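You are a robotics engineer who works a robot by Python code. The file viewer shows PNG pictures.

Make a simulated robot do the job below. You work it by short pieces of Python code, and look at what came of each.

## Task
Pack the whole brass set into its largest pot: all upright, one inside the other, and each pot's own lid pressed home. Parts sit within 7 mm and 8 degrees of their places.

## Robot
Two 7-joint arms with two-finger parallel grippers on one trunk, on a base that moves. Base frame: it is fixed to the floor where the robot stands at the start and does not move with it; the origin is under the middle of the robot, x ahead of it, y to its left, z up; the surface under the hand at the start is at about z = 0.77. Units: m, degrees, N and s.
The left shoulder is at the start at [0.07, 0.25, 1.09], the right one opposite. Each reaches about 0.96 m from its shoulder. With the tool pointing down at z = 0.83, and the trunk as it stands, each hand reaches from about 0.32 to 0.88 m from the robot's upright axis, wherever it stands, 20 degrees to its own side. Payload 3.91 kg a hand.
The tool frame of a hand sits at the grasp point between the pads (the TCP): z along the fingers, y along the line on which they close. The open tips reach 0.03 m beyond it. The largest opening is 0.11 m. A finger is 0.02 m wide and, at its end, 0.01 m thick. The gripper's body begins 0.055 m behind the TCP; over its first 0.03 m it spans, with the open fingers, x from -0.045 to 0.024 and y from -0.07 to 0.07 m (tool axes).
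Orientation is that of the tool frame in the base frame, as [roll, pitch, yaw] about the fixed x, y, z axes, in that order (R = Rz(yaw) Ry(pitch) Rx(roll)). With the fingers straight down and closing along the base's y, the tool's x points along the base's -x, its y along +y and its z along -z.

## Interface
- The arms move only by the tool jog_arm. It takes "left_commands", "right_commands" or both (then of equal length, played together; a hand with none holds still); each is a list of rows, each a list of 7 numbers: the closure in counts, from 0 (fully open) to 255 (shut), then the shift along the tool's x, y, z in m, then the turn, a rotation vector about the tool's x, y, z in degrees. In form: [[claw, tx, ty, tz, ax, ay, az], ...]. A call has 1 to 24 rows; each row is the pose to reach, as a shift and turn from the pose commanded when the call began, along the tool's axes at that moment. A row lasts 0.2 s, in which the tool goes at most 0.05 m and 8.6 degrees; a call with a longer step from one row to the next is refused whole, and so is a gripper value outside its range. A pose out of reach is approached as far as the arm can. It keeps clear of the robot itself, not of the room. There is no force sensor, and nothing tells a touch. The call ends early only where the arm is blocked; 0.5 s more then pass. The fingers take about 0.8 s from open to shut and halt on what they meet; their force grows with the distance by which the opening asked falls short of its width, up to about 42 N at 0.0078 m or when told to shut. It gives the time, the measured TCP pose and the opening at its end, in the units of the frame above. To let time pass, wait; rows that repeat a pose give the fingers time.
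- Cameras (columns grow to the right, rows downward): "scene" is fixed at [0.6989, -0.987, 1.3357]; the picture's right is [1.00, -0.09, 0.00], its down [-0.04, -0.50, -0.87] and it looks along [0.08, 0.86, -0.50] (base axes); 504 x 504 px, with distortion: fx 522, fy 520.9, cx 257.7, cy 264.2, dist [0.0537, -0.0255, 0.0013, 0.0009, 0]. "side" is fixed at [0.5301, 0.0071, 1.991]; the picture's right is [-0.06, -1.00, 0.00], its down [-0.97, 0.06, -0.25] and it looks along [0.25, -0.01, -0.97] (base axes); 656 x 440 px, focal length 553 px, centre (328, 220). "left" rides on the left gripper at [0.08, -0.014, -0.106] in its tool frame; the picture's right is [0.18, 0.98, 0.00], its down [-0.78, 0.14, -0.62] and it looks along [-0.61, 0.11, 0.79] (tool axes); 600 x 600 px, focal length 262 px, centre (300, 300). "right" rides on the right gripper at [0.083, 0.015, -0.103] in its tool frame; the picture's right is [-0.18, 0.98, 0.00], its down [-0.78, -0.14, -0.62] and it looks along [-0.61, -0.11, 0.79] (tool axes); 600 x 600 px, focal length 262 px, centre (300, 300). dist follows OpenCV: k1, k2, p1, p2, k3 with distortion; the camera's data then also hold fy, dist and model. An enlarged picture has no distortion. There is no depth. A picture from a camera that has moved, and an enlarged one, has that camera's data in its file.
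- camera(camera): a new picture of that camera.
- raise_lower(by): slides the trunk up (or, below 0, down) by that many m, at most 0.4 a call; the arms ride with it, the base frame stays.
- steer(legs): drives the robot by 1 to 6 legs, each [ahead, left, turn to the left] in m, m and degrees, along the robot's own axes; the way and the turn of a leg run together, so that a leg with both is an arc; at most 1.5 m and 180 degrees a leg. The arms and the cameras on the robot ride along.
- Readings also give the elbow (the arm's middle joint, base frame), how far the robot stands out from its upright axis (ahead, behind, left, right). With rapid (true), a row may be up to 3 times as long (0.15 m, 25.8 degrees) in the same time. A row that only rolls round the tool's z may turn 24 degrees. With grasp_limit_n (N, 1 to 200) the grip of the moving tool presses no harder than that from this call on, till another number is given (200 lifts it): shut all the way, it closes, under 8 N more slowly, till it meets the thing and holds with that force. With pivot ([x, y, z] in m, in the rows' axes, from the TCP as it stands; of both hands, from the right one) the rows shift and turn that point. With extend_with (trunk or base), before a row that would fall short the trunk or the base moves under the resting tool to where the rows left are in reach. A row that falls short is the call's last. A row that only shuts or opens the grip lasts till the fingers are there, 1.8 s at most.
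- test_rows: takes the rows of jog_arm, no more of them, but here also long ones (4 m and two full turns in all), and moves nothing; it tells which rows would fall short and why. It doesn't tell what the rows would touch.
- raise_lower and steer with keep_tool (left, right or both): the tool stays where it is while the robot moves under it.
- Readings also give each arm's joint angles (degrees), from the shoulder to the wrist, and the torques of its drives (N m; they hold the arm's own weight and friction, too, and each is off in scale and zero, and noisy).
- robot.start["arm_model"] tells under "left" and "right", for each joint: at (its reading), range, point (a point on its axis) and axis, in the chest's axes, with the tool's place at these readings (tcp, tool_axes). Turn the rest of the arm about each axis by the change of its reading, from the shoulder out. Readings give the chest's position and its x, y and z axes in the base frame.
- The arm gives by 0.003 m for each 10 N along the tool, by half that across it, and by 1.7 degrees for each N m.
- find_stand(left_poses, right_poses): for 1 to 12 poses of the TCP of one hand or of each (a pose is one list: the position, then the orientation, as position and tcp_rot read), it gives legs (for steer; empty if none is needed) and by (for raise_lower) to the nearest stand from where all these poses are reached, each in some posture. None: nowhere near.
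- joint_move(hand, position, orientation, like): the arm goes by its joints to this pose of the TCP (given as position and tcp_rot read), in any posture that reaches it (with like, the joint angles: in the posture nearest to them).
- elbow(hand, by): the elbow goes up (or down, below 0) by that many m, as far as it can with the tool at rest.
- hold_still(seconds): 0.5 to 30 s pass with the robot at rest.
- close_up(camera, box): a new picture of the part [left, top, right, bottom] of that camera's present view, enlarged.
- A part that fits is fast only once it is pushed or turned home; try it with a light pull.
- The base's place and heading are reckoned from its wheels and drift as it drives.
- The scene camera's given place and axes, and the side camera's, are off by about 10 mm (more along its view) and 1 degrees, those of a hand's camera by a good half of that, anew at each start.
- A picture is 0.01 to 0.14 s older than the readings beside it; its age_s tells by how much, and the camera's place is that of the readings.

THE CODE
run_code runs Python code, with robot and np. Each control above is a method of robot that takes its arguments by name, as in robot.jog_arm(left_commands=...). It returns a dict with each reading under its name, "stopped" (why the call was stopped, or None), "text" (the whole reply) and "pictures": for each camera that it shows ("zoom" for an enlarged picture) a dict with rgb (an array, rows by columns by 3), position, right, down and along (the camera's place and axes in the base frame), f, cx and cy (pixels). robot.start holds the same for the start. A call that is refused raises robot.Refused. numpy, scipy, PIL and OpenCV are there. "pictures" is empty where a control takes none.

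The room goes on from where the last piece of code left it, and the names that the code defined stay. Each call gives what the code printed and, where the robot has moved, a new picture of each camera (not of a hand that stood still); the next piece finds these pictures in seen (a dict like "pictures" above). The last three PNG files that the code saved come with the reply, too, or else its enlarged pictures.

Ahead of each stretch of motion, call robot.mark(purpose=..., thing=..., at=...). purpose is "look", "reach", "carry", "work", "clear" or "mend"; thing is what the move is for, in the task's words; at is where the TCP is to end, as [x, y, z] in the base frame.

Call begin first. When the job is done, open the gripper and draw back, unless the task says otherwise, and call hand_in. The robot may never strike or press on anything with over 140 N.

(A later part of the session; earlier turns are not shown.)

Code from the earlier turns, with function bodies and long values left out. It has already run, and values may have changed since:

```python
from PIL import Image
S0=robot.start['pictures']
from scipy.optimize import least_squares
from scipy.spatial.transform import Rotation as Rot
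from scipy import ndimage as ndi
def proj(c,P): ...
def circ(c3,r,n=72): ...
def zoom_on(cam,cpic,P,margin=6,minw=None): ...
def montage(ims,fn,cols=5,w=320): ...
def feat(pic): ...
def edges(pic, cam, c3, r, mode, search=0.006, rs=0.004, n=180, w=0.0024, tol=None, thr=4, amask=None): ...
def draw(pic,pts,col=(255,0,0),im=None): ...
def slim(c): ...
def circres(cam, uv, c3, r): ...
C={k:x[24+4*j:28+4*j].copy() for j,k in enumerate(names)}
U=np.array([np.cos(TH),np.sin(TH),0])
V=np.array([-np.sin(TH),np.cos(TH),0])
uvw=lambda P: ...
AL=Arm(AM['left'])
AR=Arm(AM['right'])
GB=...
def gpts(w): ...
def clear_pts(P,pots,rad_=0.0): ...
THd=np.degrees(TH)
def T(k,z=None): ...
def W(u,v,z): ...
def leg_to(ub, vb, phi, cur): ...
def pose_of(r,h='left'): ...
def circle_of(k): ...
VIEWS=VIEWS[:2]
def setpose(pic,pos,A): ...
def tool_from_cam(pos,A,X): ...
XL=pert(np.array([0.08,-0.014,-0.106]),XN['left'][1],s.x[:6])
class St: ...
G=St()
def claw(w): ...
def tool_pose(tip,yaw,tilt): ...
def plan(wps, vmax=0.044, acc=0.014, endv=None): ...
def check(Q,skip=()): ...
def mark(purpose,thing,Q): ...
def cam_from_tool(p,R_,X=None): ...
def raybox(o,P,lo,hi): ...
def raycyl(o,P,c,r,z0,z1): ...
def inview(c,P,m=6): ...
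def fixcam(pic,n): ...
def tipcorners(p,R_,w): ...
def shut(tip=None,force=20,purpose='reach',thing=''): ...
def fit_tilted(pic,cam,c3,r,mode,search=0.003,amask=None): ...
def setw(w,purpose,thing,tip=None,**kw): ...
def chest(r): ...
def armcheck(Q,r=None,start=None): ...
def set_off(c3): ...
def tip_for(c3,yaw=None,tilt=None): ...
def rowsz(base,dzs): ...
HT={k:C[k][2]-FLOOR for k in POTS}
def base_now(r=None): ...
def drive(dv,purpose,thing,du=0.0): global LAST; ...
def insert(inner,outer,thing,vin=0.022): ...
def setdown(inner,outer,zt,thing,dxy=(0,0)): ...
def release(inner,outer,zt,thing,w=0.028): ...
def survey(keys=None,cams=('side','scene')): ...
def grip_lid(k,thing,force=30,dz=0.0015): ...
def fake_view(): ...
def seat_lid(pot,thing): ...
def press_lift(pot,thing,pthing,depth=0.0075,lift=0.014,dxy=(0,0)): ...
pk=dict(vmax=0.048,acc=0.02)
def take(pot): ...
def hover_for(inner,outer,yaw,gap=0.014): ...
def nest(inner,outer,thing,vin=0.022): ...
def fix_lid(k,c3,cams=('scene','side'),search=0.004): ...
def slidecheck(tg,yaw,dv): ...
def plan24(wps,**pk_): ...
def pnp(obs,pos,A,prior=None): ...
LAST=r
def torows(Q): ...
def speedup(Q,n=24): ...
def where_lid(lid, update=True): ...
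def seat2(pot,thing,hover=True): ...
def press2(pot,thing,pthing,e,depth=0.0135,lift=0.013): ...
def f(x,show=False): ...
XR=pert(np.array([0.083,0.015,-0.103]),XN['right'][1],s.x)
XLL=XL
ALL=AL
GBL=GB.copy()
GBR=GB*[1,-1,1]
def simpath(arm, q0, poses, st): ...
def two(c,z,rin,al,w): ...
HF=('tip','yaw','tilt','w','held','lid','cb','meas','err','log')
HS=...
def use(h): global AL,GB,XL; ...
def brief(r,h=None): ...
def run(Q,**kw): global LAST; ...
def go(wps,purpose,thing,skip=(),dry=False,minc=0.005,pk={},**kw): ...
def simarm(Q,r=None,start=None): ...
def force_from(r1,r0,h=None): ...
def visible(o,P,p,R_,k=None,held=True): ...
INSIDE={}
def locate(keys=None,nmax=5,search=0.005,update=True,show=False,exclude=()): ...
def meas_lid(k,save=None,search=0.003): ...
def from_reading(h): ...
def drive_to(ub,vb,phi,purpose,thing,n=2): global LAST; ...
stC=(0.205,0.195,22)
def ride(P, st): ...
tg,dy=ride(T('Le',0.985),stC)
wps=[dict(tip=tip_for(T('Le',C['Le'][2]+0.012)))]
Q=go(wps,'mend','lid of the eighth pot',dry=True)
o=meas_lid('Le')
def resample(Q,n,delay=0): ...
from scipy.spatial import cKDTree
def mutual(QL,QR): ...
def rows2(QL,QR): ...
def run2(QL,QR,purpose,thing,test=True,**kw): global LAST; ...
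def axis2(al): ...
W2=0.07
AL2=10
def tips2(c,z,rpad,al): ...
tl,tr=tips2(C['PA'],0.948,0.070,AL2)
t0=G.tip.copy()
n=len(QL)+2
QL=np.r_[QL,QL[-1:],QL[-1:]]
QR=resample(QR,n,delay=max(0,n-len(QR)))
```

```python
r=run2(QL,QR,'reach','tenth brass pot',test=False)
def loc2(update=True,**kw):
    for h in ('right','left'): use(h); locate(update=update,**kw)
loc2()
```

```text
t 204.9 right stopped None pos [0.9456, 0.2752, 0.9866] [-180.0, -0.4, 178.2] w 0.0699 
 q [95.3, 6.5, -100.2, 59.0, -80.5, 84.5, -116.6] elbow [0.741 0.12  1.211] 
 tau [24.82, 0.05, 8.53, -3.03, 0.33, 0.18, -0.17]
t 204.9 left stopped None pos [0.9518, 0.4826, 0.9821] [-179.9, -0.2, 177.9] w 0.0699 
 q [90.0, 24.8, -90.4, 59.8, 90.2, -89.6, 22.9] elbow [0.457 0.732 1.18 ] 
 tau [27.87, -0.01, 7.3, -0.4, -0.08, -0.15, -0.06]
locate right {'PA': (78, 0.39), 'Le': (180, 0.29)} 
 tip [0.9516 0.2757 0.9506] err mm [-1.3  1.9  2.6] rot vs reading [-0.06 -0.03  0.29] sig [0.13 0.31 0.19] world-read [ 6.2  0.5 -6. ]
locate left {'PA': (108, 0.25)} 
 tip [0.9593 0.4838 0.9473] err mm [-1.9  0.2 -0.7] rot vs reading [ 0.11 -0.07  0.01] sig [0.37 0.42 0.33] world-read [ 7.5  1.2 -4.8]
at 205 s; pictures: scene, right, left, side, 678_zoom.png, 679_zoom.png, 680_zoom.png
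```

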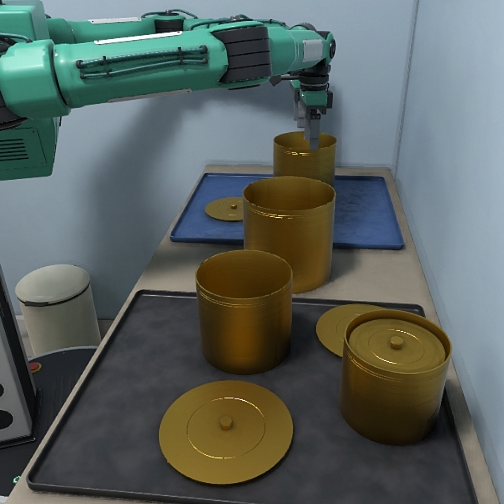

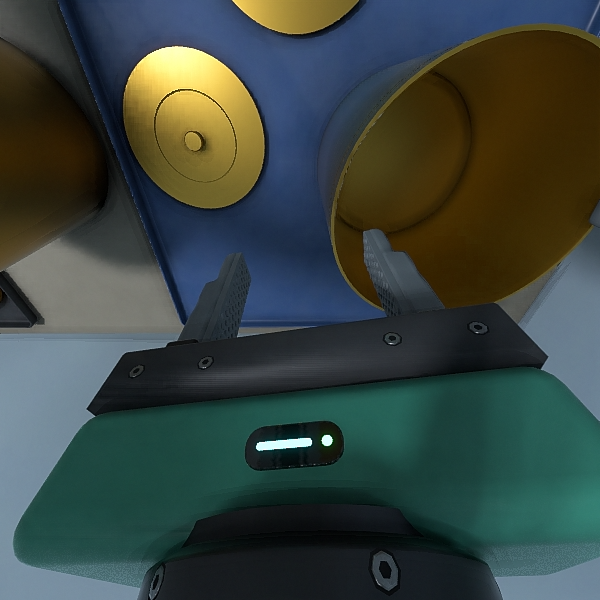

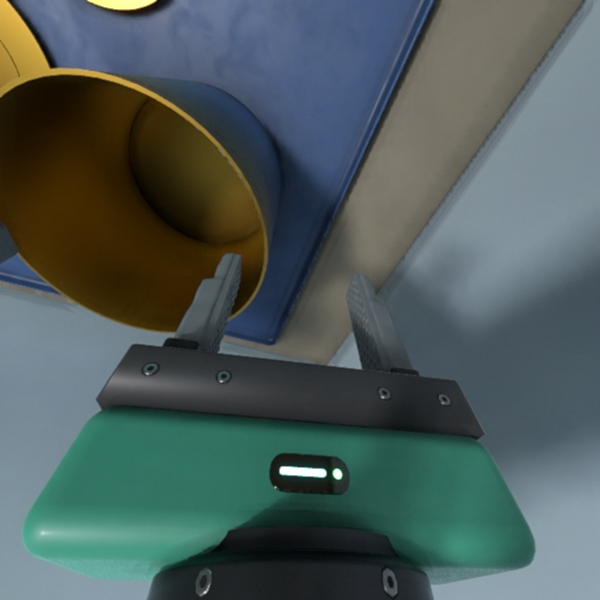

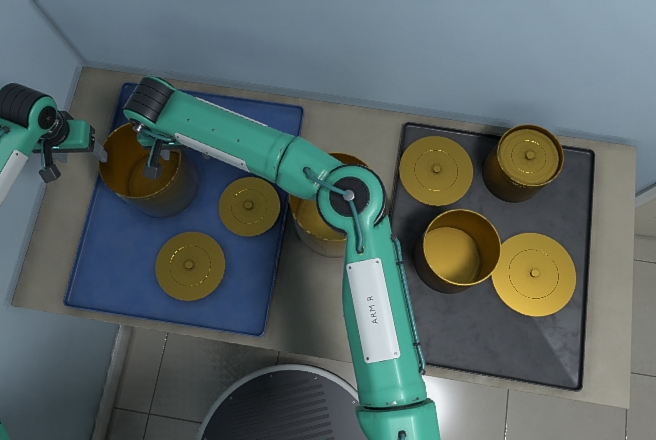

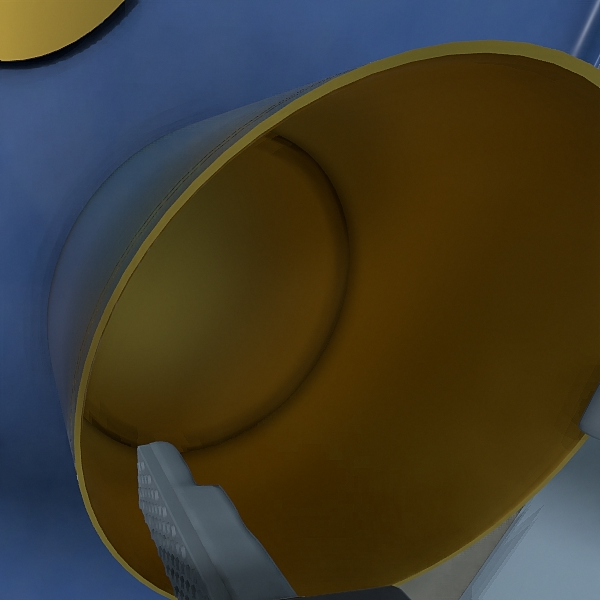

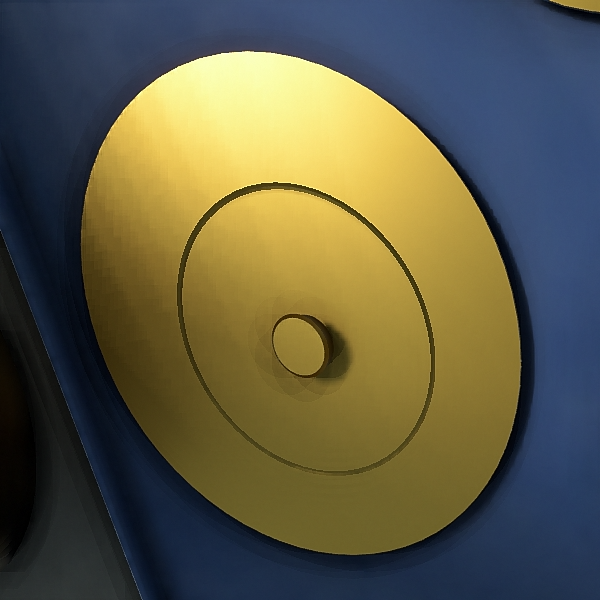

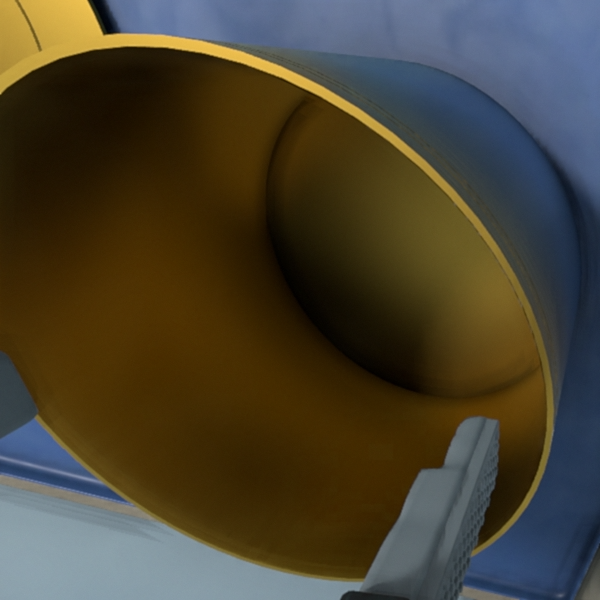

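```python
def line2(tl,tr,n=None,vmax=0.02,acc=0.006,yaw=None):
    out=[]
    use('left'); dl=np.linalg.norm(tl-G.tip); use('right'); dr=np.linalg.norm(tr-G.tip); d=max(dl,dr)
    if n is None: n=int(np.ceil(max(d/vmax+vmax/acc,2) if d>vmax**2/acc else max(2*np.sqrt(d/acc),2)))
    t=np.linspace(0,1,401); ta=min(0.5,(vmax/acc)/n); v=np.minimum(1,np.minimum(t,1-t)/ta); s=np.r_[0,np.cumsum((v[1:]+v[:-1])/2)]; s=np.interp(np.linspace(0,1,n+1)[1:],t,s/s[-1])
    for h,tg in (('left',tl),('right',tr)):
        use(h); a=np.r_[G.tip,G.yaw,G.tilt,G.w]; b=np.r_[tg,G.yaw if yaw is None else yaw,G.tilt,G.w]; out.append(a+(b-a)*s[:,None])
    use('left'); return out
def cur2():
    use('right'); b=G.tip.copy(); use('left'); return G.tip.copy(),b
def forces2(r0):
    fl,fr=force_from(LAST,r0,'left'),force_from(LAST,r0,'right'); a=axis2(AL2); a=np.array([a@U,a@V,0])
    print('forces uvz left',fl,'right',fr,'outward %.1f %.1f'%(fl@a,-fr@a),'lift %.1f'%(fl[2]+fr[2]))
ZG=C['PA'][2]-0.036
r=run2(*line2(*tips2(C['PA'],ZG,0.076,AL2)),'reach','tenth brass pot'); loc2(); r0=LAST
r=run2(*line2(*tips2(C['PA'],ZG,0.0817+0.007,AL2),n=4),'reach','tenth brass pot'); forces2(r0); loc2(update=False)
```

```text
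t 206.6 right stopped None pos [0.9479, 0.2667, 0.9313] [-179.9, -0.4, 178.2] w 0.0699 
 q [91.1, 7.3, -101.8, 59.4, -83.0, 80.5, -116.8] elbow [0.744 0.113 1.184] 
 tau [25.29, -0.34, 8.94, -2.61, 0.23, 0.08, -0.2]
t 206.6 left stopped None pos [0.9559, 0.4888, 0.9325] [-179.9, -0.2, 177.9] w 0.0699 
 q [85.8, 24.3, -90.5, 57.6, 88.0, -86.0, 21.4] elbow [0.46  0.725 1.15 ] 
 tau [28.39, 0.56, 6.84, 0.16, -0.02, -0.12, -0.07]
locate right {'Le': (180, 0.22)} 
 tip [0.953  0.2662 0.8939] err mm [ 0.3 -1.6 -1.3] rot vs reading [-0.    0.02  0.  ] sig [0.39 0.41 0.29] world-read [ 5.3 -0.5 -7.4]
locate left {'PA': (45, 0.35)} 
 tip [0.9629 0.4896 0.8954] err mm [ 1.5 -0.   0.1] rot vs reading [-0.01  0.01  0.  ] sig [0.24 0.25 0.27] world-read [ 7.1  0.8 -7.1]
t 207.8 right stopped None pos [0.9446, 0.2615, 0.932] [179.8, -0.3, 178.2] w 0.072 
 q [91.3, 8.4, -101.8, 61.1, -83.1, 80.2, -116.1] elbow [0.745 0.109 1.184] 
 tau [24.82, 6.94, 5.19, -5.37, -0.74, 2.73, -0.29]
t 207.8 left stopped None pos [0.9546, 0.4951, 0.9314] [-179.6, -0.3, 177.6] w 0.0717 
 q [85.6, 24.9, -90.2, 57.6, 88.0, -86.0, 20.2] elbow [0.458 0.733 1.15 ] 
 tau [28.84, 11.85, 5.49, -5.68, -3.07, -1.1, 0.06]
forces uvz left [-1.9 14.8  1. ] right [  1.9 -13.1   0.5] outward 14.9 13.2 lift 1.5
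locate right {'Le': (180, 0.21)} 
 tip [0.9508 0.2613 0.895 ] err mm [-1.4  6.3 -0.3] rot vs reading [ 0.01  0.04 -0.  ] sig [0.39 0.46 0.3 ] world-read [ 6.3 -0.3 -7. ]
nothing seen
at 208 s; pictures: scene, right, left, side, 684_zoom.png, 685_zoom.png, 688_zoom.png
```

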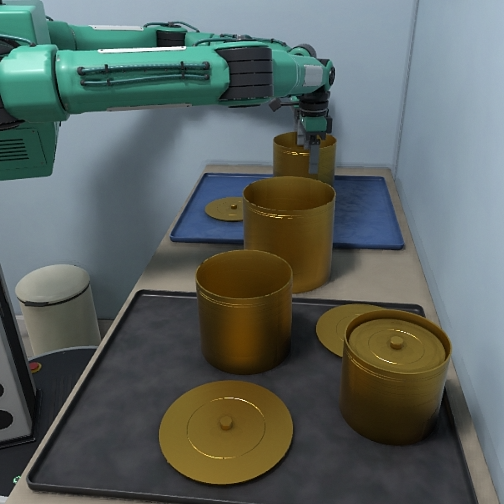

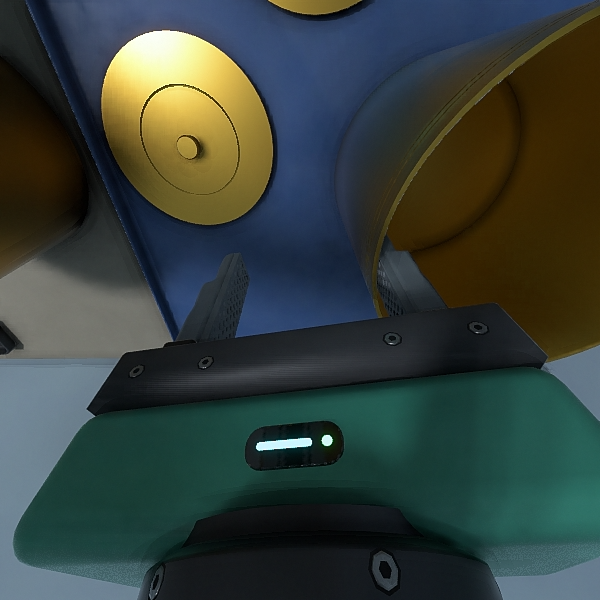

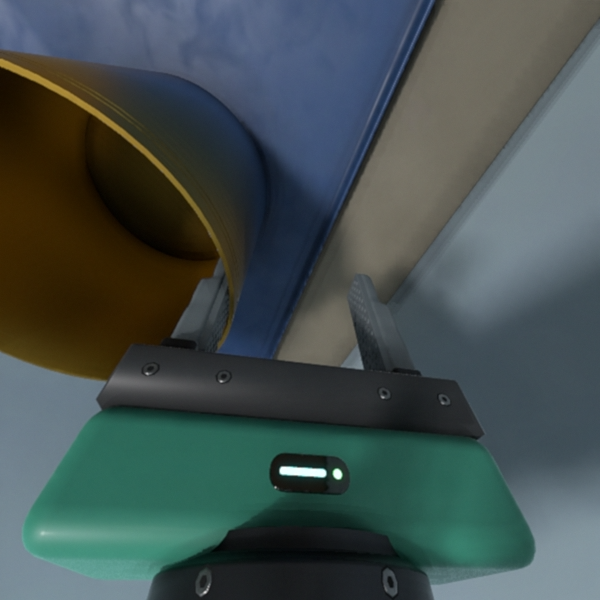

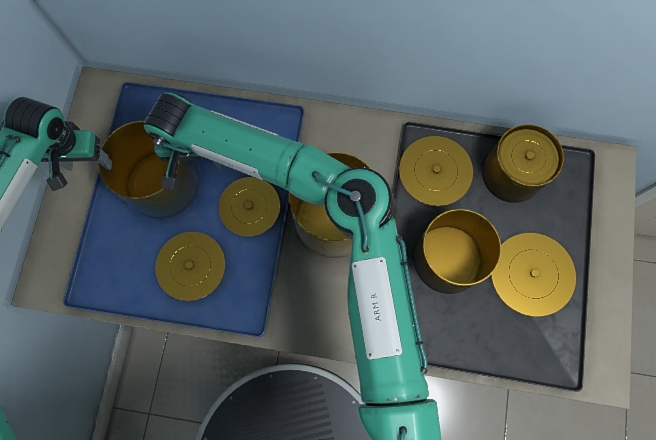

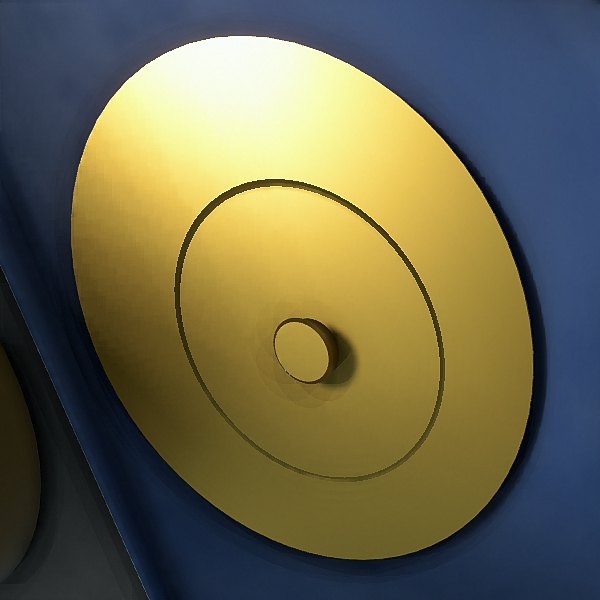

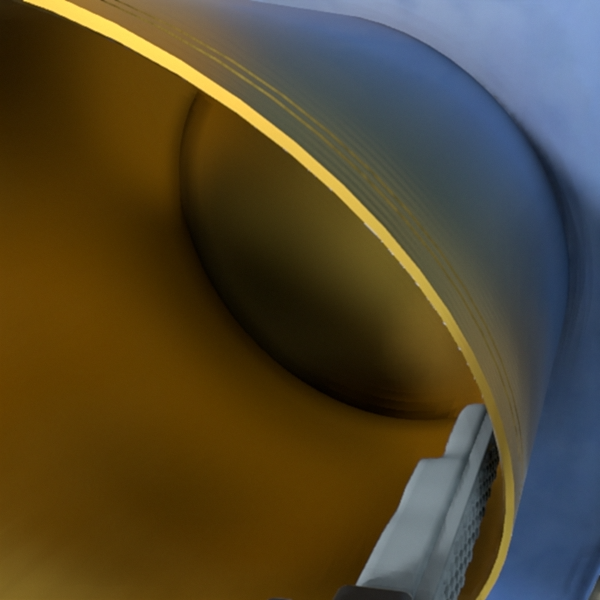

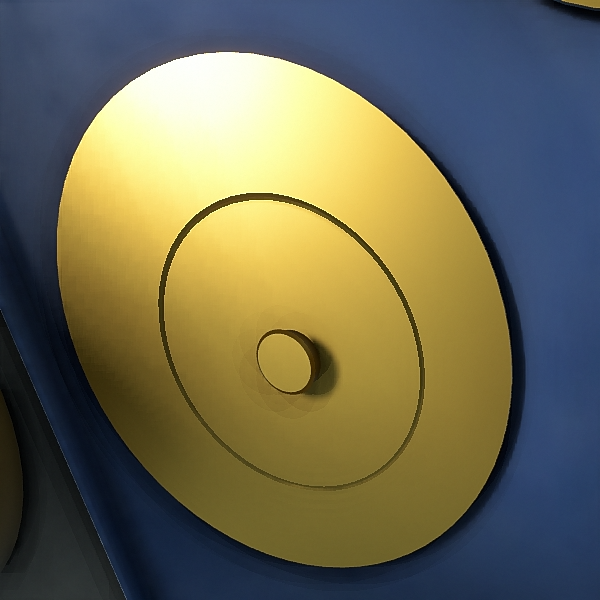

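```python
def tcirc(x,r,a):
    n=np.array([x[3],x[4],1.]); n/=np.linalg.norm(n); e1=np.cross([0,1,0],n); e1/=np.linalg.norm(e1); e2=np.cross(n,e1)
    return x[:3]+r*(np.cos(a)[:,None]*e1+np.sin(a)[:,None]*e2)
def fit_rim(k,c3,cams=('side','scene'),tilt=(0,0),win=(14,6,3),save='m1.png',tiltsig=2.0):
    a=np.linspace(0,2*np.pi,240,endpoint=False); r=C[k][3]; x=np.r_[c3,np.radians(tilt)]; x0=x.copy(); pics={}
    for n in cams: pics[n]=zoom_on(n,fixcam(S0[n],n),circ(c3,r+0.008))
    for w_ in win:
        obs=[]
        for n,z in pics.items():
            cz=fixcam(z,n); Y=feat(z); uv=proj(cz,tcirc(x,r,a)); t=proj(cz,tcirc(x,r,a+1e-3))-uv; t/=np.linalg.norm(t,axis=1)[:,None]; nr=np.c_[t[:,1],-t[:,0]]
            hw=np.abs(((proj(cz,tcirc(x,r+0.00125,a))-uv)*nr).sum(1)); s=np.arange(-w_,w_+.01,.25)
            def I(o): 
                P=uv[:,None]+nr[:,None]*(s[None,:]+o[:,None])[...,None]; return ndi.map_coordinates(Y,[P[...,1]-.5,P[...,0]-.5],order=1,mode='nearest')
            if True:
                g1=I(-hw+0.8)-I(-hw-0.8); g2=I(hw-0.8)-I(hw+0.8); S=np.sqrt(np.maximum(g1,0)*np.maximum(g2,0))
            S=ndi.gaussian_filter1d(S,1.0,axis=0,mode='wrap'); j=S.argmax(1); ok=(S.max(1)>2.0)&(j>0)&(j<len(s)-1)
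            obs.append((n,cz,a[ok],(uv+nr*s[j][:,None])[ok],nr[ok]))
        f=lambda x: np.r_[np.concatenate([((proj(cz,tcirc(x,r,aa))-p)*nr).sum(1)/0.5 for n,cz,aa,p,nr in obs if len(aa)]),(x[:3]-x0[:3])/0.004,(x[3:]-x0[3:])/np.radians(tiltsig)]
        s_=least_squares(f,x,x_scale=[.001]*3+[.01]*2,loss='soft_l1'); s_=least_squares(f,s_.x,x_scale=[.001]*3+[.01]*2,loss='cauchy'); x=s_.x
    inl=[(n,int((np.abs(((proj(cz,tcirc(x,r,aa))-p)*nr).sum(1))<0.8).sum())) for n,cz,aa,p,nr in obs if len(aa)]
    bot=x[:3]-HT[k]*np.array([x[3],x[4],1.])
    print('rim',k,np.round(x[:3],4),'tilt',np.round(np.degrees(x[3:]),2),'bottom',np.round(bot,4),inl)
    if save: montage([draw(z,proj(fixcam(z,n),tcirc(x,r,a[::4]))-0.5) for n,z in pics.items()][:2],save,cols=2,w=700)
    return x,bot
r=run2(*line2(*tips2(C['PA'],ZG,0.0817+0.013,AL2),n=3),'reach','tenth brass pot'); forces2(r0)
if not r['stopped']:
    tl,tr=cur2(); up=np.array([0,0,0.013])
    r=run2(*line2(tl+up,tr+up,n=4),'carry','tenth brass pot'); forces2(r0)
    x,bot=fit_rim('PA',C['PA'][:3]+[0,0,0.011])
```

```text
t 208.8 right stopped None pos [0.9427, 0.2601, 0.9317] [179.7, -0.1, 177.8] w 0.0734 
 q [91.4, 8.9, -101.8, 61.9, -83.2, 80.1, -115.3] elbow [0.748 0.101 1.187] 
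 tau [24.85, 12.07, 3.08, -7.37, -1.41, 4.61, -0.4]
t 208.8 left stopped None pos [0.9541, 0.4953, 0.9313] [-179.4, -0.3, 177.4] w 0.0733 
 q [85.6, 25.0, -90.0, 57.8, 88.0, -86.0, 19.9] elbow [0.458 0.733 1.15 ] 
 tau [29.81, 20.38, 4.1, -9.68, -5.35, -1.54, 0.12]
forces uvz left [-2.2 25.9  1.3] right [  3.3 -22.2   1.9] outward 25.9 22.4 lift 3.2
t 210.1 right stopped None pos [0.9424, 0.2601, 0.9435] [179.8, -0.2, 177.8] w 0.0734 
 q [92.4, 9.0, -101.3, 62.3, -82.7, 81.1, -115.1] elbow [0.748 0.101 1.194] 
 tau [25.82, 12.56, 2.75, -6.44, -1.46, 4.59, -0.35]
t 210.1 left stopped None pos [0.9555, 0.4955, 0.943] [-179.4, -0.4, 177.3] w 0.0733 
 q [86.3, 25.2, -89.6, 58.1, 88.2, -87.1, 20.1] elbow [0.456 0.732 1.157] 
 tau [31.81, 20.94, 4.27, -9.59, -5.61, -1.45, 0.16]
forces uvz left [-1.8 27.   3. ] right [  3.3 -22.6   2. ] outward 26.9 22.8 lift 5.0
rim PA [0.9549 0.3788 0.9438] tilt [0.1  0.49] bottom [0.9546 0.3774 0.7801] [('side', 151), ('scene', 68)]
at 210 s; pictures: scene, right, left, side, m1.png
```

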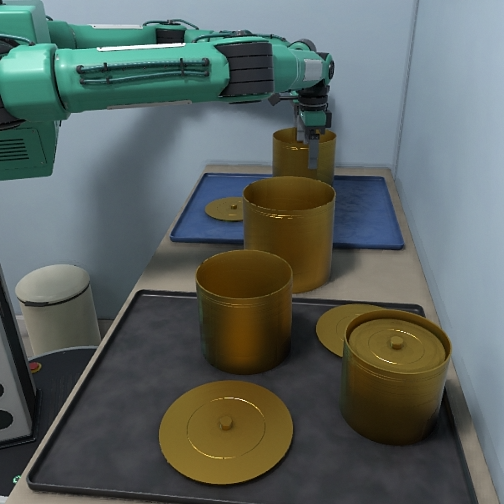

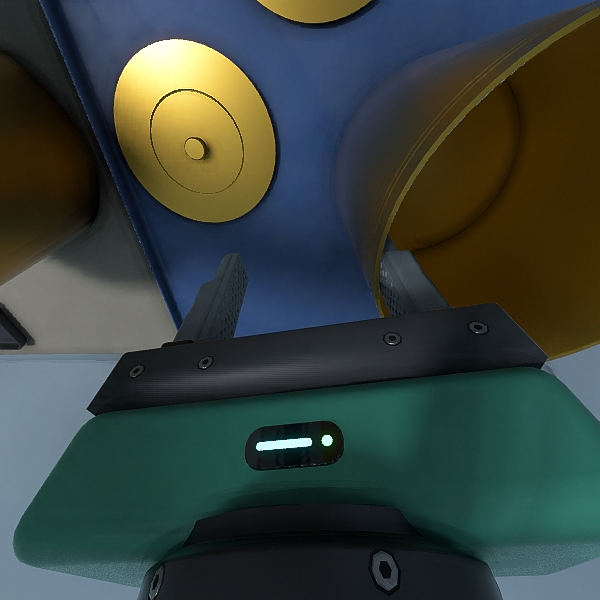

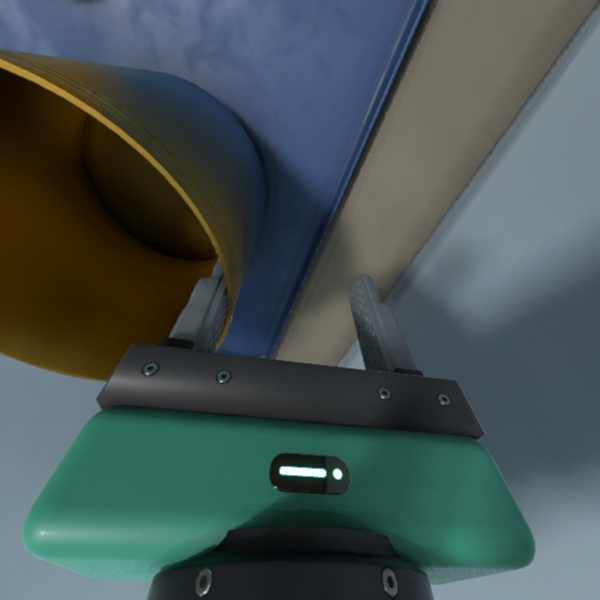

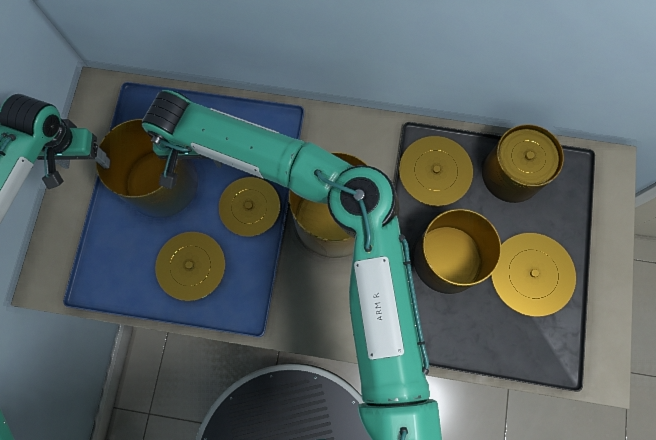

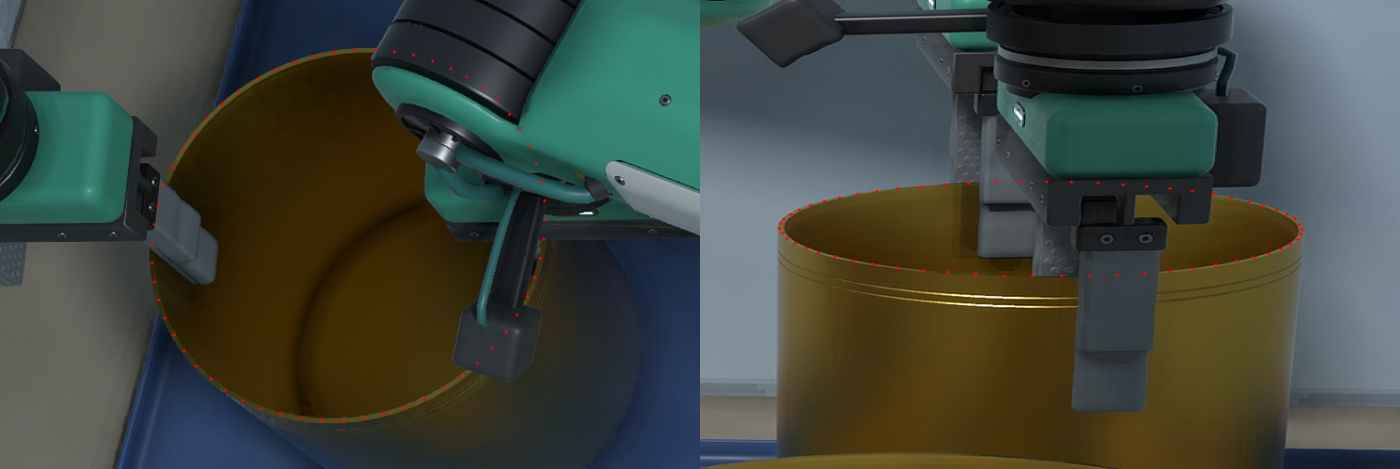

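```python
def carry2(deltas,pk_,r=0.08):
    use('left'); tl=G.tip.copy(); QL=plan([dict(tip=tl+np.array(d),r=r) for d in deltas],**pk_); D_=QL[:,:3]-tl
    use('right'); QR=np.tile(np.r_[G.tip,G.yaw,G.tilt,G.w],(len(QL),1)); QR[:,:3]+=D_; use('left')
    return QL,QR,D_
def potclear(k,x,D_,skip=()):
    best=(9,)
    for i,d in enumerate(D_):
        P=np.concatenate([circ(x[:3]+d-[0,0,h],C[k][3]+0.0015,48) for h in np.linspace(0,HT[k],6)])
        c=clear_pts(P,[q for q in G.pots if q!=k and q not in skip])
        if c[0]<best[0]: best=(round(float(c[0]),4),c[1],i)
    return best
tgt=T('P11',C['P11'][2]+HT['PA']+0.018); dT=tgt-x[:3]
QL,QR,D_=carry2([[0,0,0.07],dT*[0.33,0.33,1]+[0,0,0.004],dT],dict(vmax=0.027,acc=0.008))
print(len(QL),potclear('PA',x,D_)); G.pots.remove('PA'); G.static.remove('PA')
use('right'); armcheck(QR); use('left'); armcheck(QL); survey(['P11'],('side',))
assert len(QL)<=24
r=run2(QL,QR,'carry','tenth brass pot')
x,bot=fit_rim('PA',tgt); print('top',(x[:3]-C['P11'][:3])*1000,'bottom',(bot-C['P11'][:3])*1000)
```

```text
22 (0.018, 'P11', 21)
arm clearance (0.165, 'P11', 0, 3) end q [ 112.   65.  -97.  105.  -77.  100. -128.] elbow [ 0.673 -0.277  1.24 ] limit margins [58. 32. 46. 39. 82. 15. 44.]
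arm clearance (0.036, 'leftwall', 1, 1) end q [101.  -6. -83.  66.  98. -99.  60.] elbow [0.564 0.557 1.25 ] limit margins [ 69.  17.  58.  56.  66.  14. 112.]
side/P11 [ 0. -0.] n=62
t 214.8 right stopped None pos [0.8438, -0.1403, 1.1273] [179.9, 0.0, 178.4] w 0.0742 
 q [111.7, 64.5, -96.0, 103.5, -77.8, 101.0, -128.7] elbow [ 0.66  -0.269  1.245] 
 tau [16.19, 6.3, 6.94, -11.68, -3.1, 4.38, -0.26]
t 214.8 left stopped None pos [0.8511, 0.0962, 1.126] [-179.5, -0.4, 178.0] w 0.0742 
 q [101.8, -6.2, -84.4, 64.4, 99.2, -98.4, 59.8] elbow [0.554 0.541 1.26 ] 
 tau [26.38, 21.52, 3.51, -5.98, -3.25, -5.3, -0.3]
rim PA [ 0.8521 -0.0218  1.1253] tilt [0.6  0.56] bottom [ 0.8504 -0.0234  0.9615] [('side', 190), ('scene', 38)]
top [  1.78611066  -3.99727442 180.35240738] bottom [ 0.07173837 -5.60109816 16.60545675]
at 215 s; pictures: scene, right, left, side, m0.png, m1.png
```

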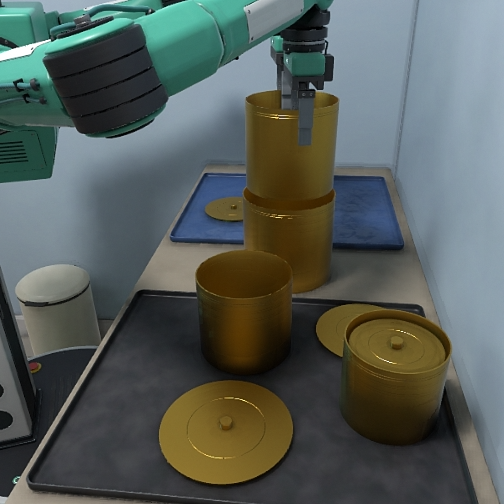

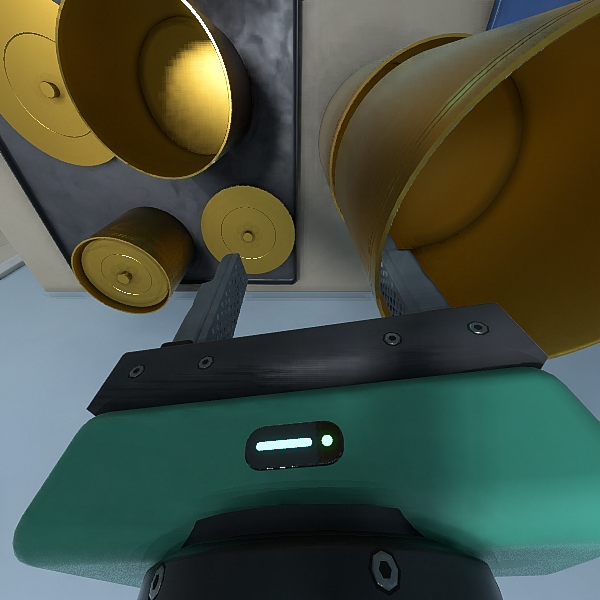

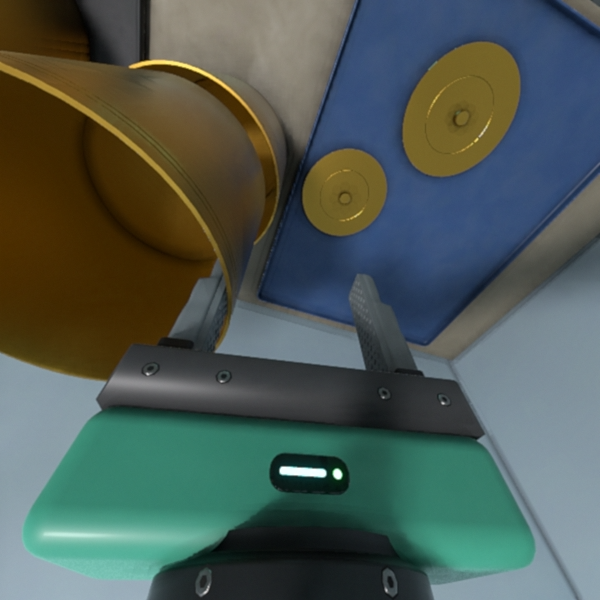

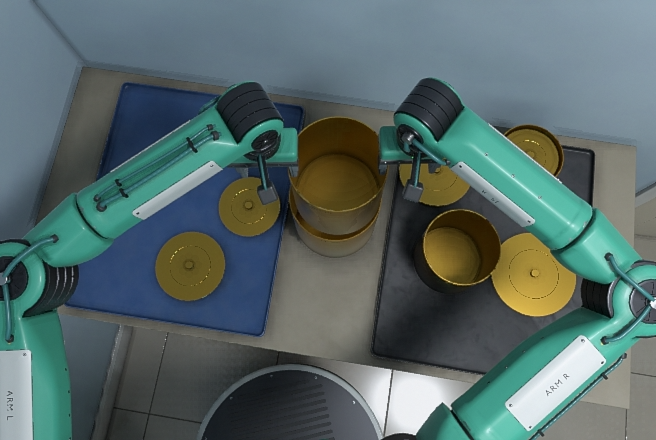

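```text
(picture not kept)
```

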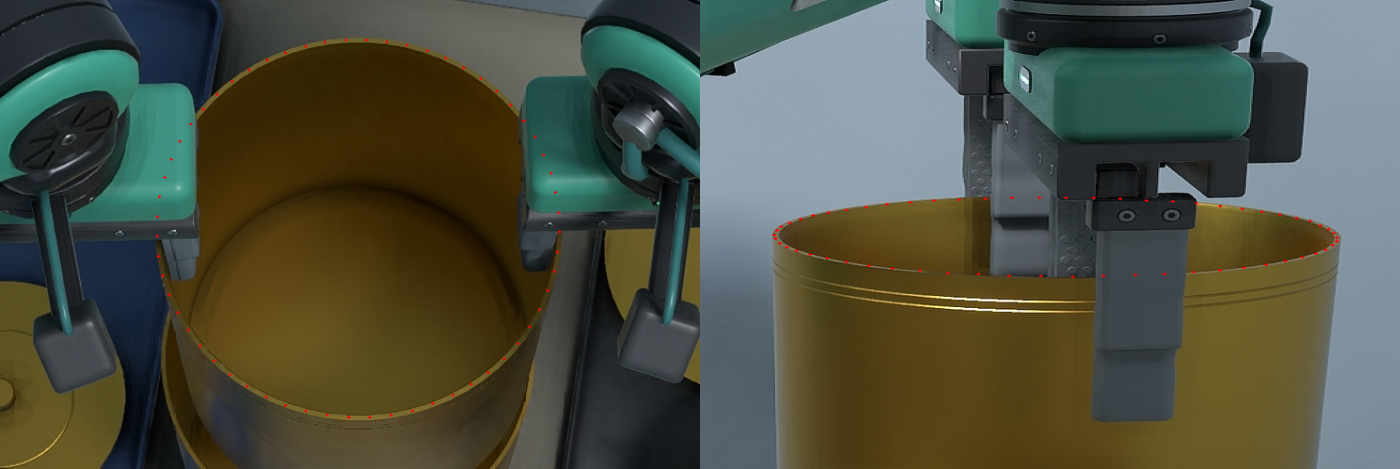

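```python
QL,QR,D_=carry2([[-0.0006,0.0046,-0.008],[-0.0006,0.0046,-0.10]],dict(vmax=0.018,acc=0.006),r=0.004)
QL[:,2]+=np.minimum(1,np.arange(1,len(QL)+1)/3)*0.0012
r=run2(QL,QR,'carry','tenth brass pot')
x,bot=fit_rim('PA',x[:3]+D_[-1]); print('top',(x[:3]-C['P11'][:3])*1000,'bottom',(bot-C['P11'][:3])*1000)
```

```text
t 216.8 right stopped None pos [0.841, -0.1339, 1.0283] [179.9, -0.1, 178.2] w 0.074 
 q [103.0, 66.4, -99.6, 107.5, -84.5, 90.5, -127.3] elbow [ 0.658 -0.275  1.219] 
 tau [14.36, 8.89, 6.67, -10.79, -3.15, 4.5, -0.43]
t 216.8 left stopped None pos [0.8499, 0.1011, 1.0286] [-179.6, -0.3, 177.8] w 0.0743 
 q [94.2, -4.3, -89.4, 69.3, 94.1, -91.3, 61.4] elbow [0.558 0.56  1.209] 
 tau [27.77, 21.02, 3.14, -7.06, -3.36, -5.3, -0.18]
rim PA [ 0.8506 -0.0171  1.0277] tilt [0.59 0.25] bottom [ 0.8489 -0.0179  0.864 ] [('side', 180), ('scene', 88)]
top [ 0.26364805  0.61571872 82.78652955] bottom [ -1.40898408  -0.10610464 -80.96042108]
at 217 s; pictures: scene, right, left, side, m1.png
```

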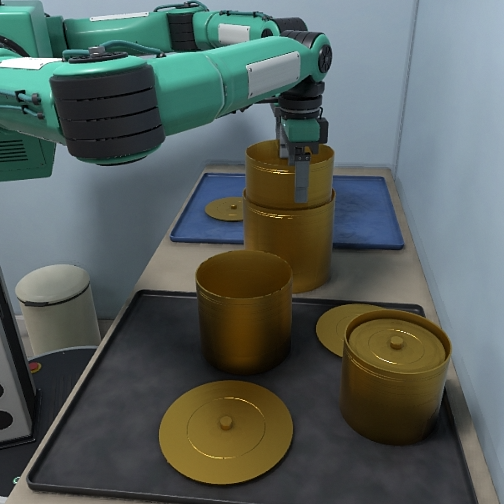

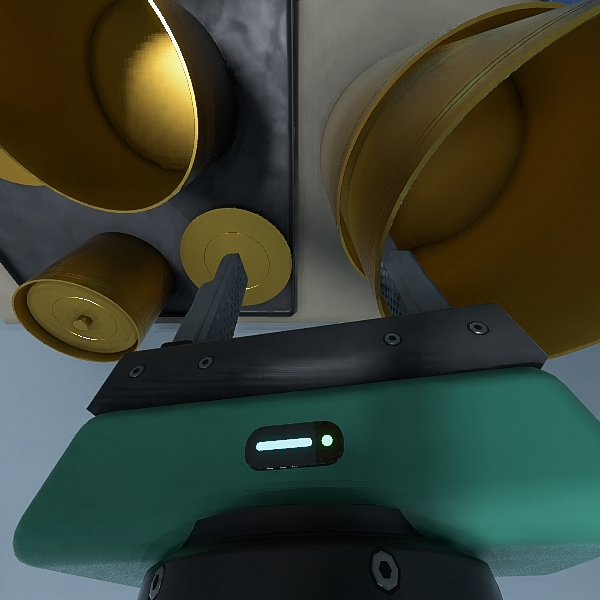

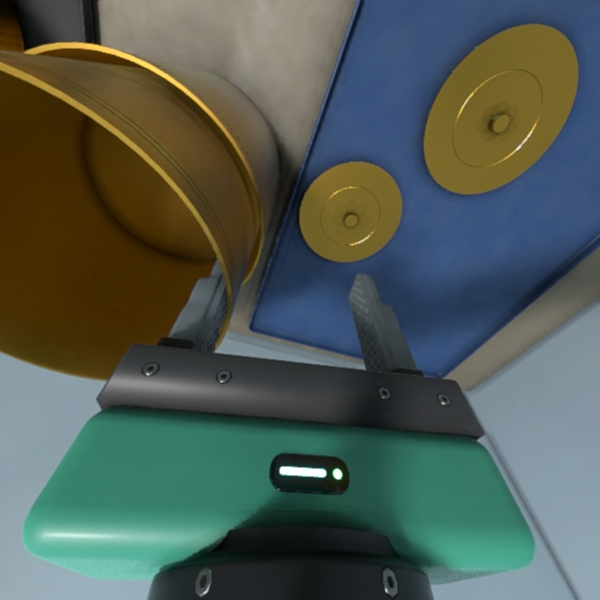

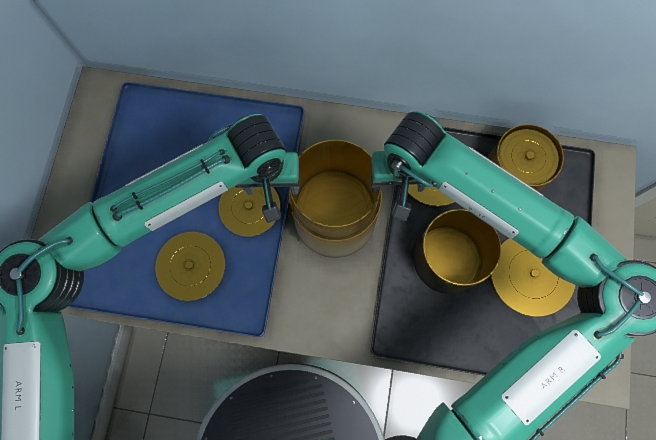

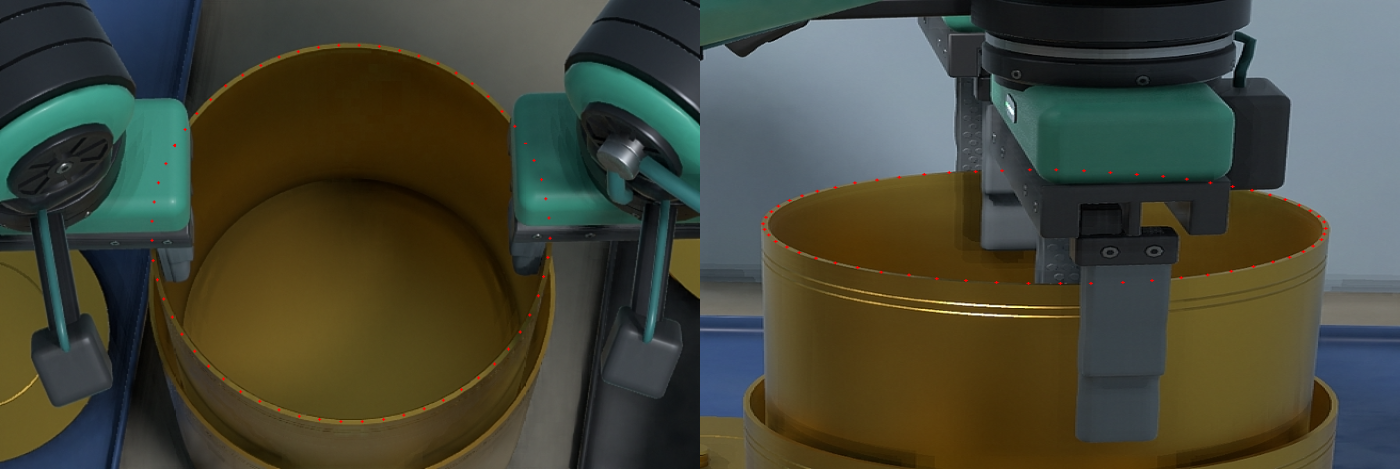

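```python
ZF=C['P11'][2]-0.0150
d=np.r_[(C['P11'][:2]-(0.4*x[:2]+0.6*bot[:2])),ZF+0.005-x[2]]
QL,QR,D_=carry2([d*[1,1,0.15],d],dict(vmax=0.018,acc=0.006),r=0.006)
r=run2(QL,QR,'carry','tenth brass pot')
x,bot=fit_rim('PA',x[:3]+D_[-1]); print('top',(x[:3]-T('P11',ZF))*1000,'bottom',(bot-C['P11'][:3])*1000)
d=np.r_[(C['P11'][:2]-(0.3*x[:2]+0.7*bot[:2])),ZF-0.0008-x[2]]
assert np.linalg.norm(d[:2])<0.004 and -0.009<d[2]<0
QL,QR,D_=carry2([d*[1,1,0.3],d],dict(vmax=0.004,acc=0.004),r=0.001)
r=run2(QL,QR,'carry','tenth brass pot')
x,bot=fit_rim('PA',T('P11',ZF)); print('top',(x[:3]-T('P11',ZF))*1000,'bottom',(bot-C['P11'][:3])*1000)
if x[2]-ZF<0.0012:
    tl,tr=cur2(); a=axis2(AL2)
    r=run2(*line2(tl-a*0.024,tr+a*0.024,n=5),'clear','tenth brass pot')
    x,bot=fit_rim('PA',T('P11',ZF),tiltsig=0.1); print('final',(x[:3]-T('P11',ZF))*1000); survey(['P11'],('side',))
```

```text
t 218.9 right stopped None pos [0.8417, -0.1332, 0.9361] [179.7, -0.2, 178.5] w 0.074 
 q [95.3, 65.7, -104.3, 107.2, -90.7, 80.1, -127.0] elbow [ 0.667 -0.27   1.197] 
 tau [15.2, 10.16, 6.57, -11.76, -2.93, 4.16, -0.19]
t 218.9 left stopped None pos [0.849, 0.1025, 0.935] [-179.5, -0.3, 178.0] w 0.0739 
 q [87.1, -4.2, -94.1, 69.4, 89.0, -84.9, 61.6] elbow [0.558 0.558 1.157] 
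 tau [27.7, 19.57, 3.13, -5.6, -2.94, -5.07, -0.33]
rim PA [ 0.8512 -0.0154  0.9322] tilt [ 0.17 -1.24] bottom [ 0.8507 -0.0119  0.7684] [('side', 131), ('scene', 36)]
top [0.90446188 2.32224324 2.22689056] bottom [   0.42079939    5.87996608 -176.52006008]
Traceback (most recent call last):
  File "code83", line 8, in <module>
    assert np.linalg.norm(d[:2])<0.004 and -0.009<d[2]<0
           ^^^^^^^^^^^^^^^^^^^^^^^^^^^^^^^^^^^^^^^^^^^^^
AssertionError
at 219 s; pictures: scene, right, left, side, m1.png
```

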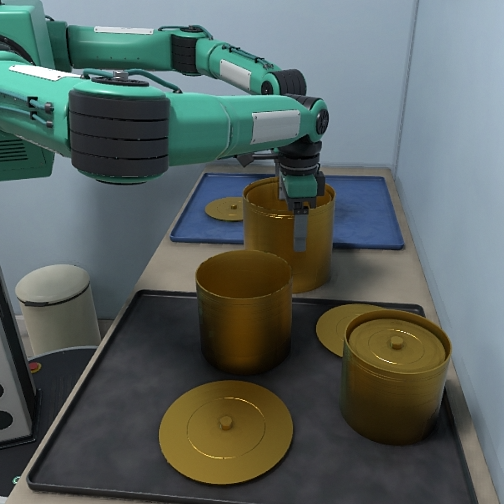

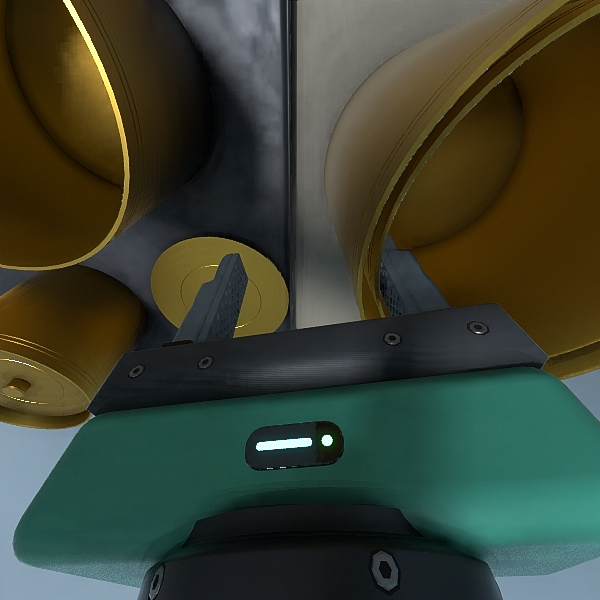

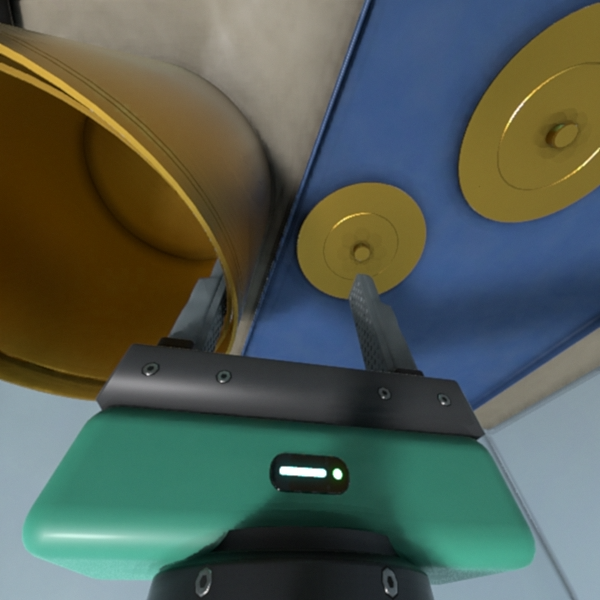

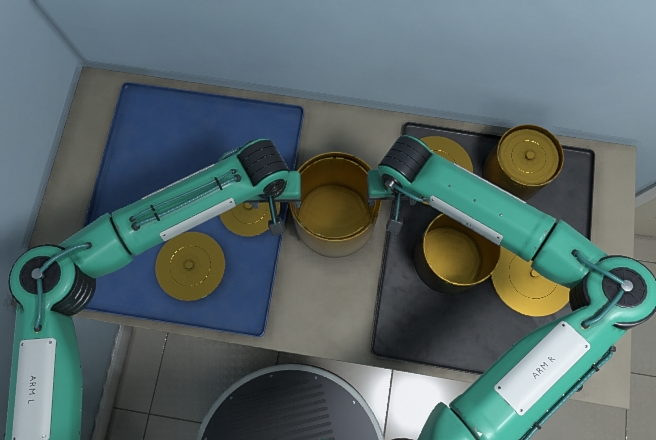

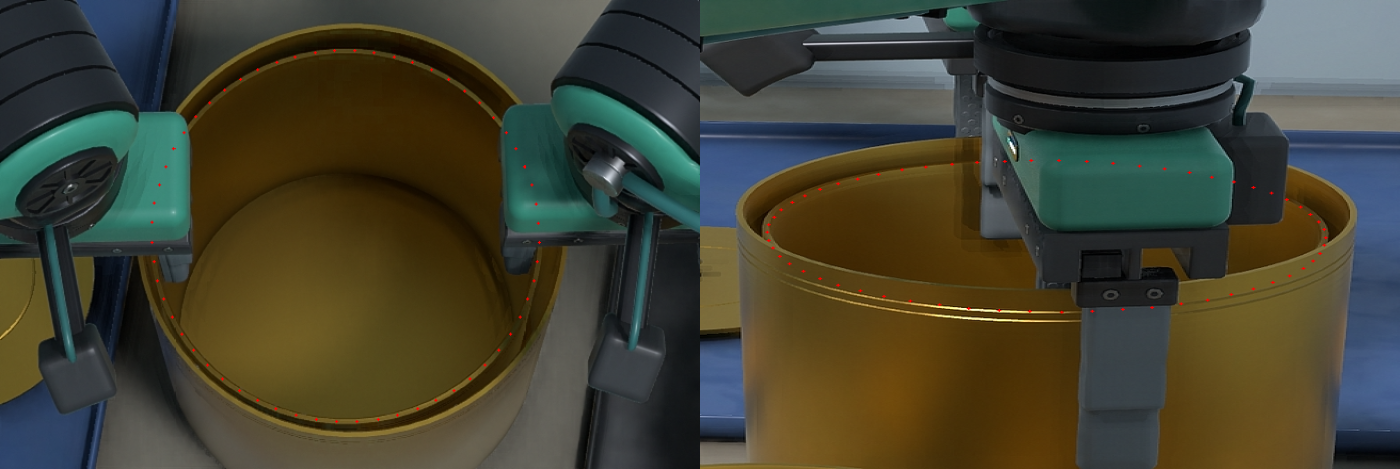

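```python
x,bot=fit_rim('PA',np.r_[x[:2],0.9348],tilt=(0.55,0.45),tiltsig=0.03,save=None); print('top',(x[:3]-T('P11',ZF))*1000,'bottom',(bot-C['P11'][:3])*1000)
d=np.r_[(C['P11'][:2]-(0.3*x[:2]+0.7*bot[:2])),ZF-0.0008-0.9348]
assert np.linalg.norm(d[:2])<0.004 and -0.009<d[2]<0
QL,QR,D_=carry2([d*[1,1,0.3],d],dict(vmax=0.004,acc=0.004),r=0.001)
r=run2(QL,QR,'carry','tenth brass pot')
x,bot=fit_rim('PA',T('P11',ZF),tiltsig=0.05,save=None); print('top',(x[:3]-T('P11',ZF))*1000)
if x[2]-ZF<0.0015:
    tl,tr=cur2(); a=axis2(AL2)
    r=run2(*line2(tl-a*0.026,tr+a*0.026,n=5),'clear','tenth brass pot')
    x,bot=fit_rim('PA',T('P11',ZF),tiltsig=0.03); print('final',(x[:3]-T('P11',ZF))*1000); survey(['P11'],('side',))
```

```text
rim PA [ 0.8507 -0.0152  0.9342] tilt [0.54 0.47] bottom [ 0.8492 -0.0165  0.7705] [('side', 174), ('scene', 50)]
top [0.37966806 2.56508958 4.2787546 ] bottom [  -1.1659758     1.21992197 -174.46819603]
t 219.8 right stopped None pos [0.8418, -0.1362, 0.9311] [179.5, -0.1, 178.4] w 0.0741 
 q [94.7, 65.7, -104.4, 106.8, -91.0, 79.4, -127.3] elbow [ 0.667 -0.271  1.188] 
 tau [13.66, 11.63, 5.56, -11.43, -2.99, 4.18, -0.14]
t 219.8 left stopped None pos [0.8505, 0.101, 0.9311] [-179.4, 0.1, 178.0] w 0.0739 
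 q [86.7, -4.4, -94.3, 69.0, 88.5, -84.4, 61.5] elbow [0.554 0.558 1.158] 
 tau [26.24, 18.66, 2.59, -6.08, -2.94, -5.28, -0.29]
rim PA [ 0.852  -0.0167  0.9283] tilt [-0.03 -0.96] bottom [ 0.8521 -0.014   0.7646] [('side', 145), ('scene', 40)]
top [ 1.70873401  1.00696574 -1.5940005 ]
t 222.0 right stopped None pos [0.8452, -0.1178, 0.9298] [-179.9, -0.1, 177.9] w 0.0704 
 q [94.0, 63.4, -103.9, 106.6, -91.4, 79.7, -124.6] elbow [ 0.677 -0.256  1.188] 
 tau [15.22, -2.01, 9.51, -2.3, 0.18, -0.01, -0.09]
t 222.0 left stopped None pos [0.8518, 0.0868, 0.9281] [-179.9, -0.2, 178.2] w 0.0702 
 q [86.3, -6.8, -94.0, 66.2, 88.1, -85.2, 61.3] elbow [0.56  0.541 1.157] 
 tau [24.64, -0.15, 8.02, 0.4, -0.03, -0.11, -0.06]
rim PA [ 0.8529 -0.016   0.9289] tilt [0.39 0.05] bottom [ 0.8518 -0.0162  0.7651] [('side', 119), ('scene', 83)]
final [ 2.57581221  1.73394943 -1.07525402]
side/P11 [ 0.1 -0.1] n=130
at 222 s; pictures: scene, right, left, side, m1.png, m0.png
```

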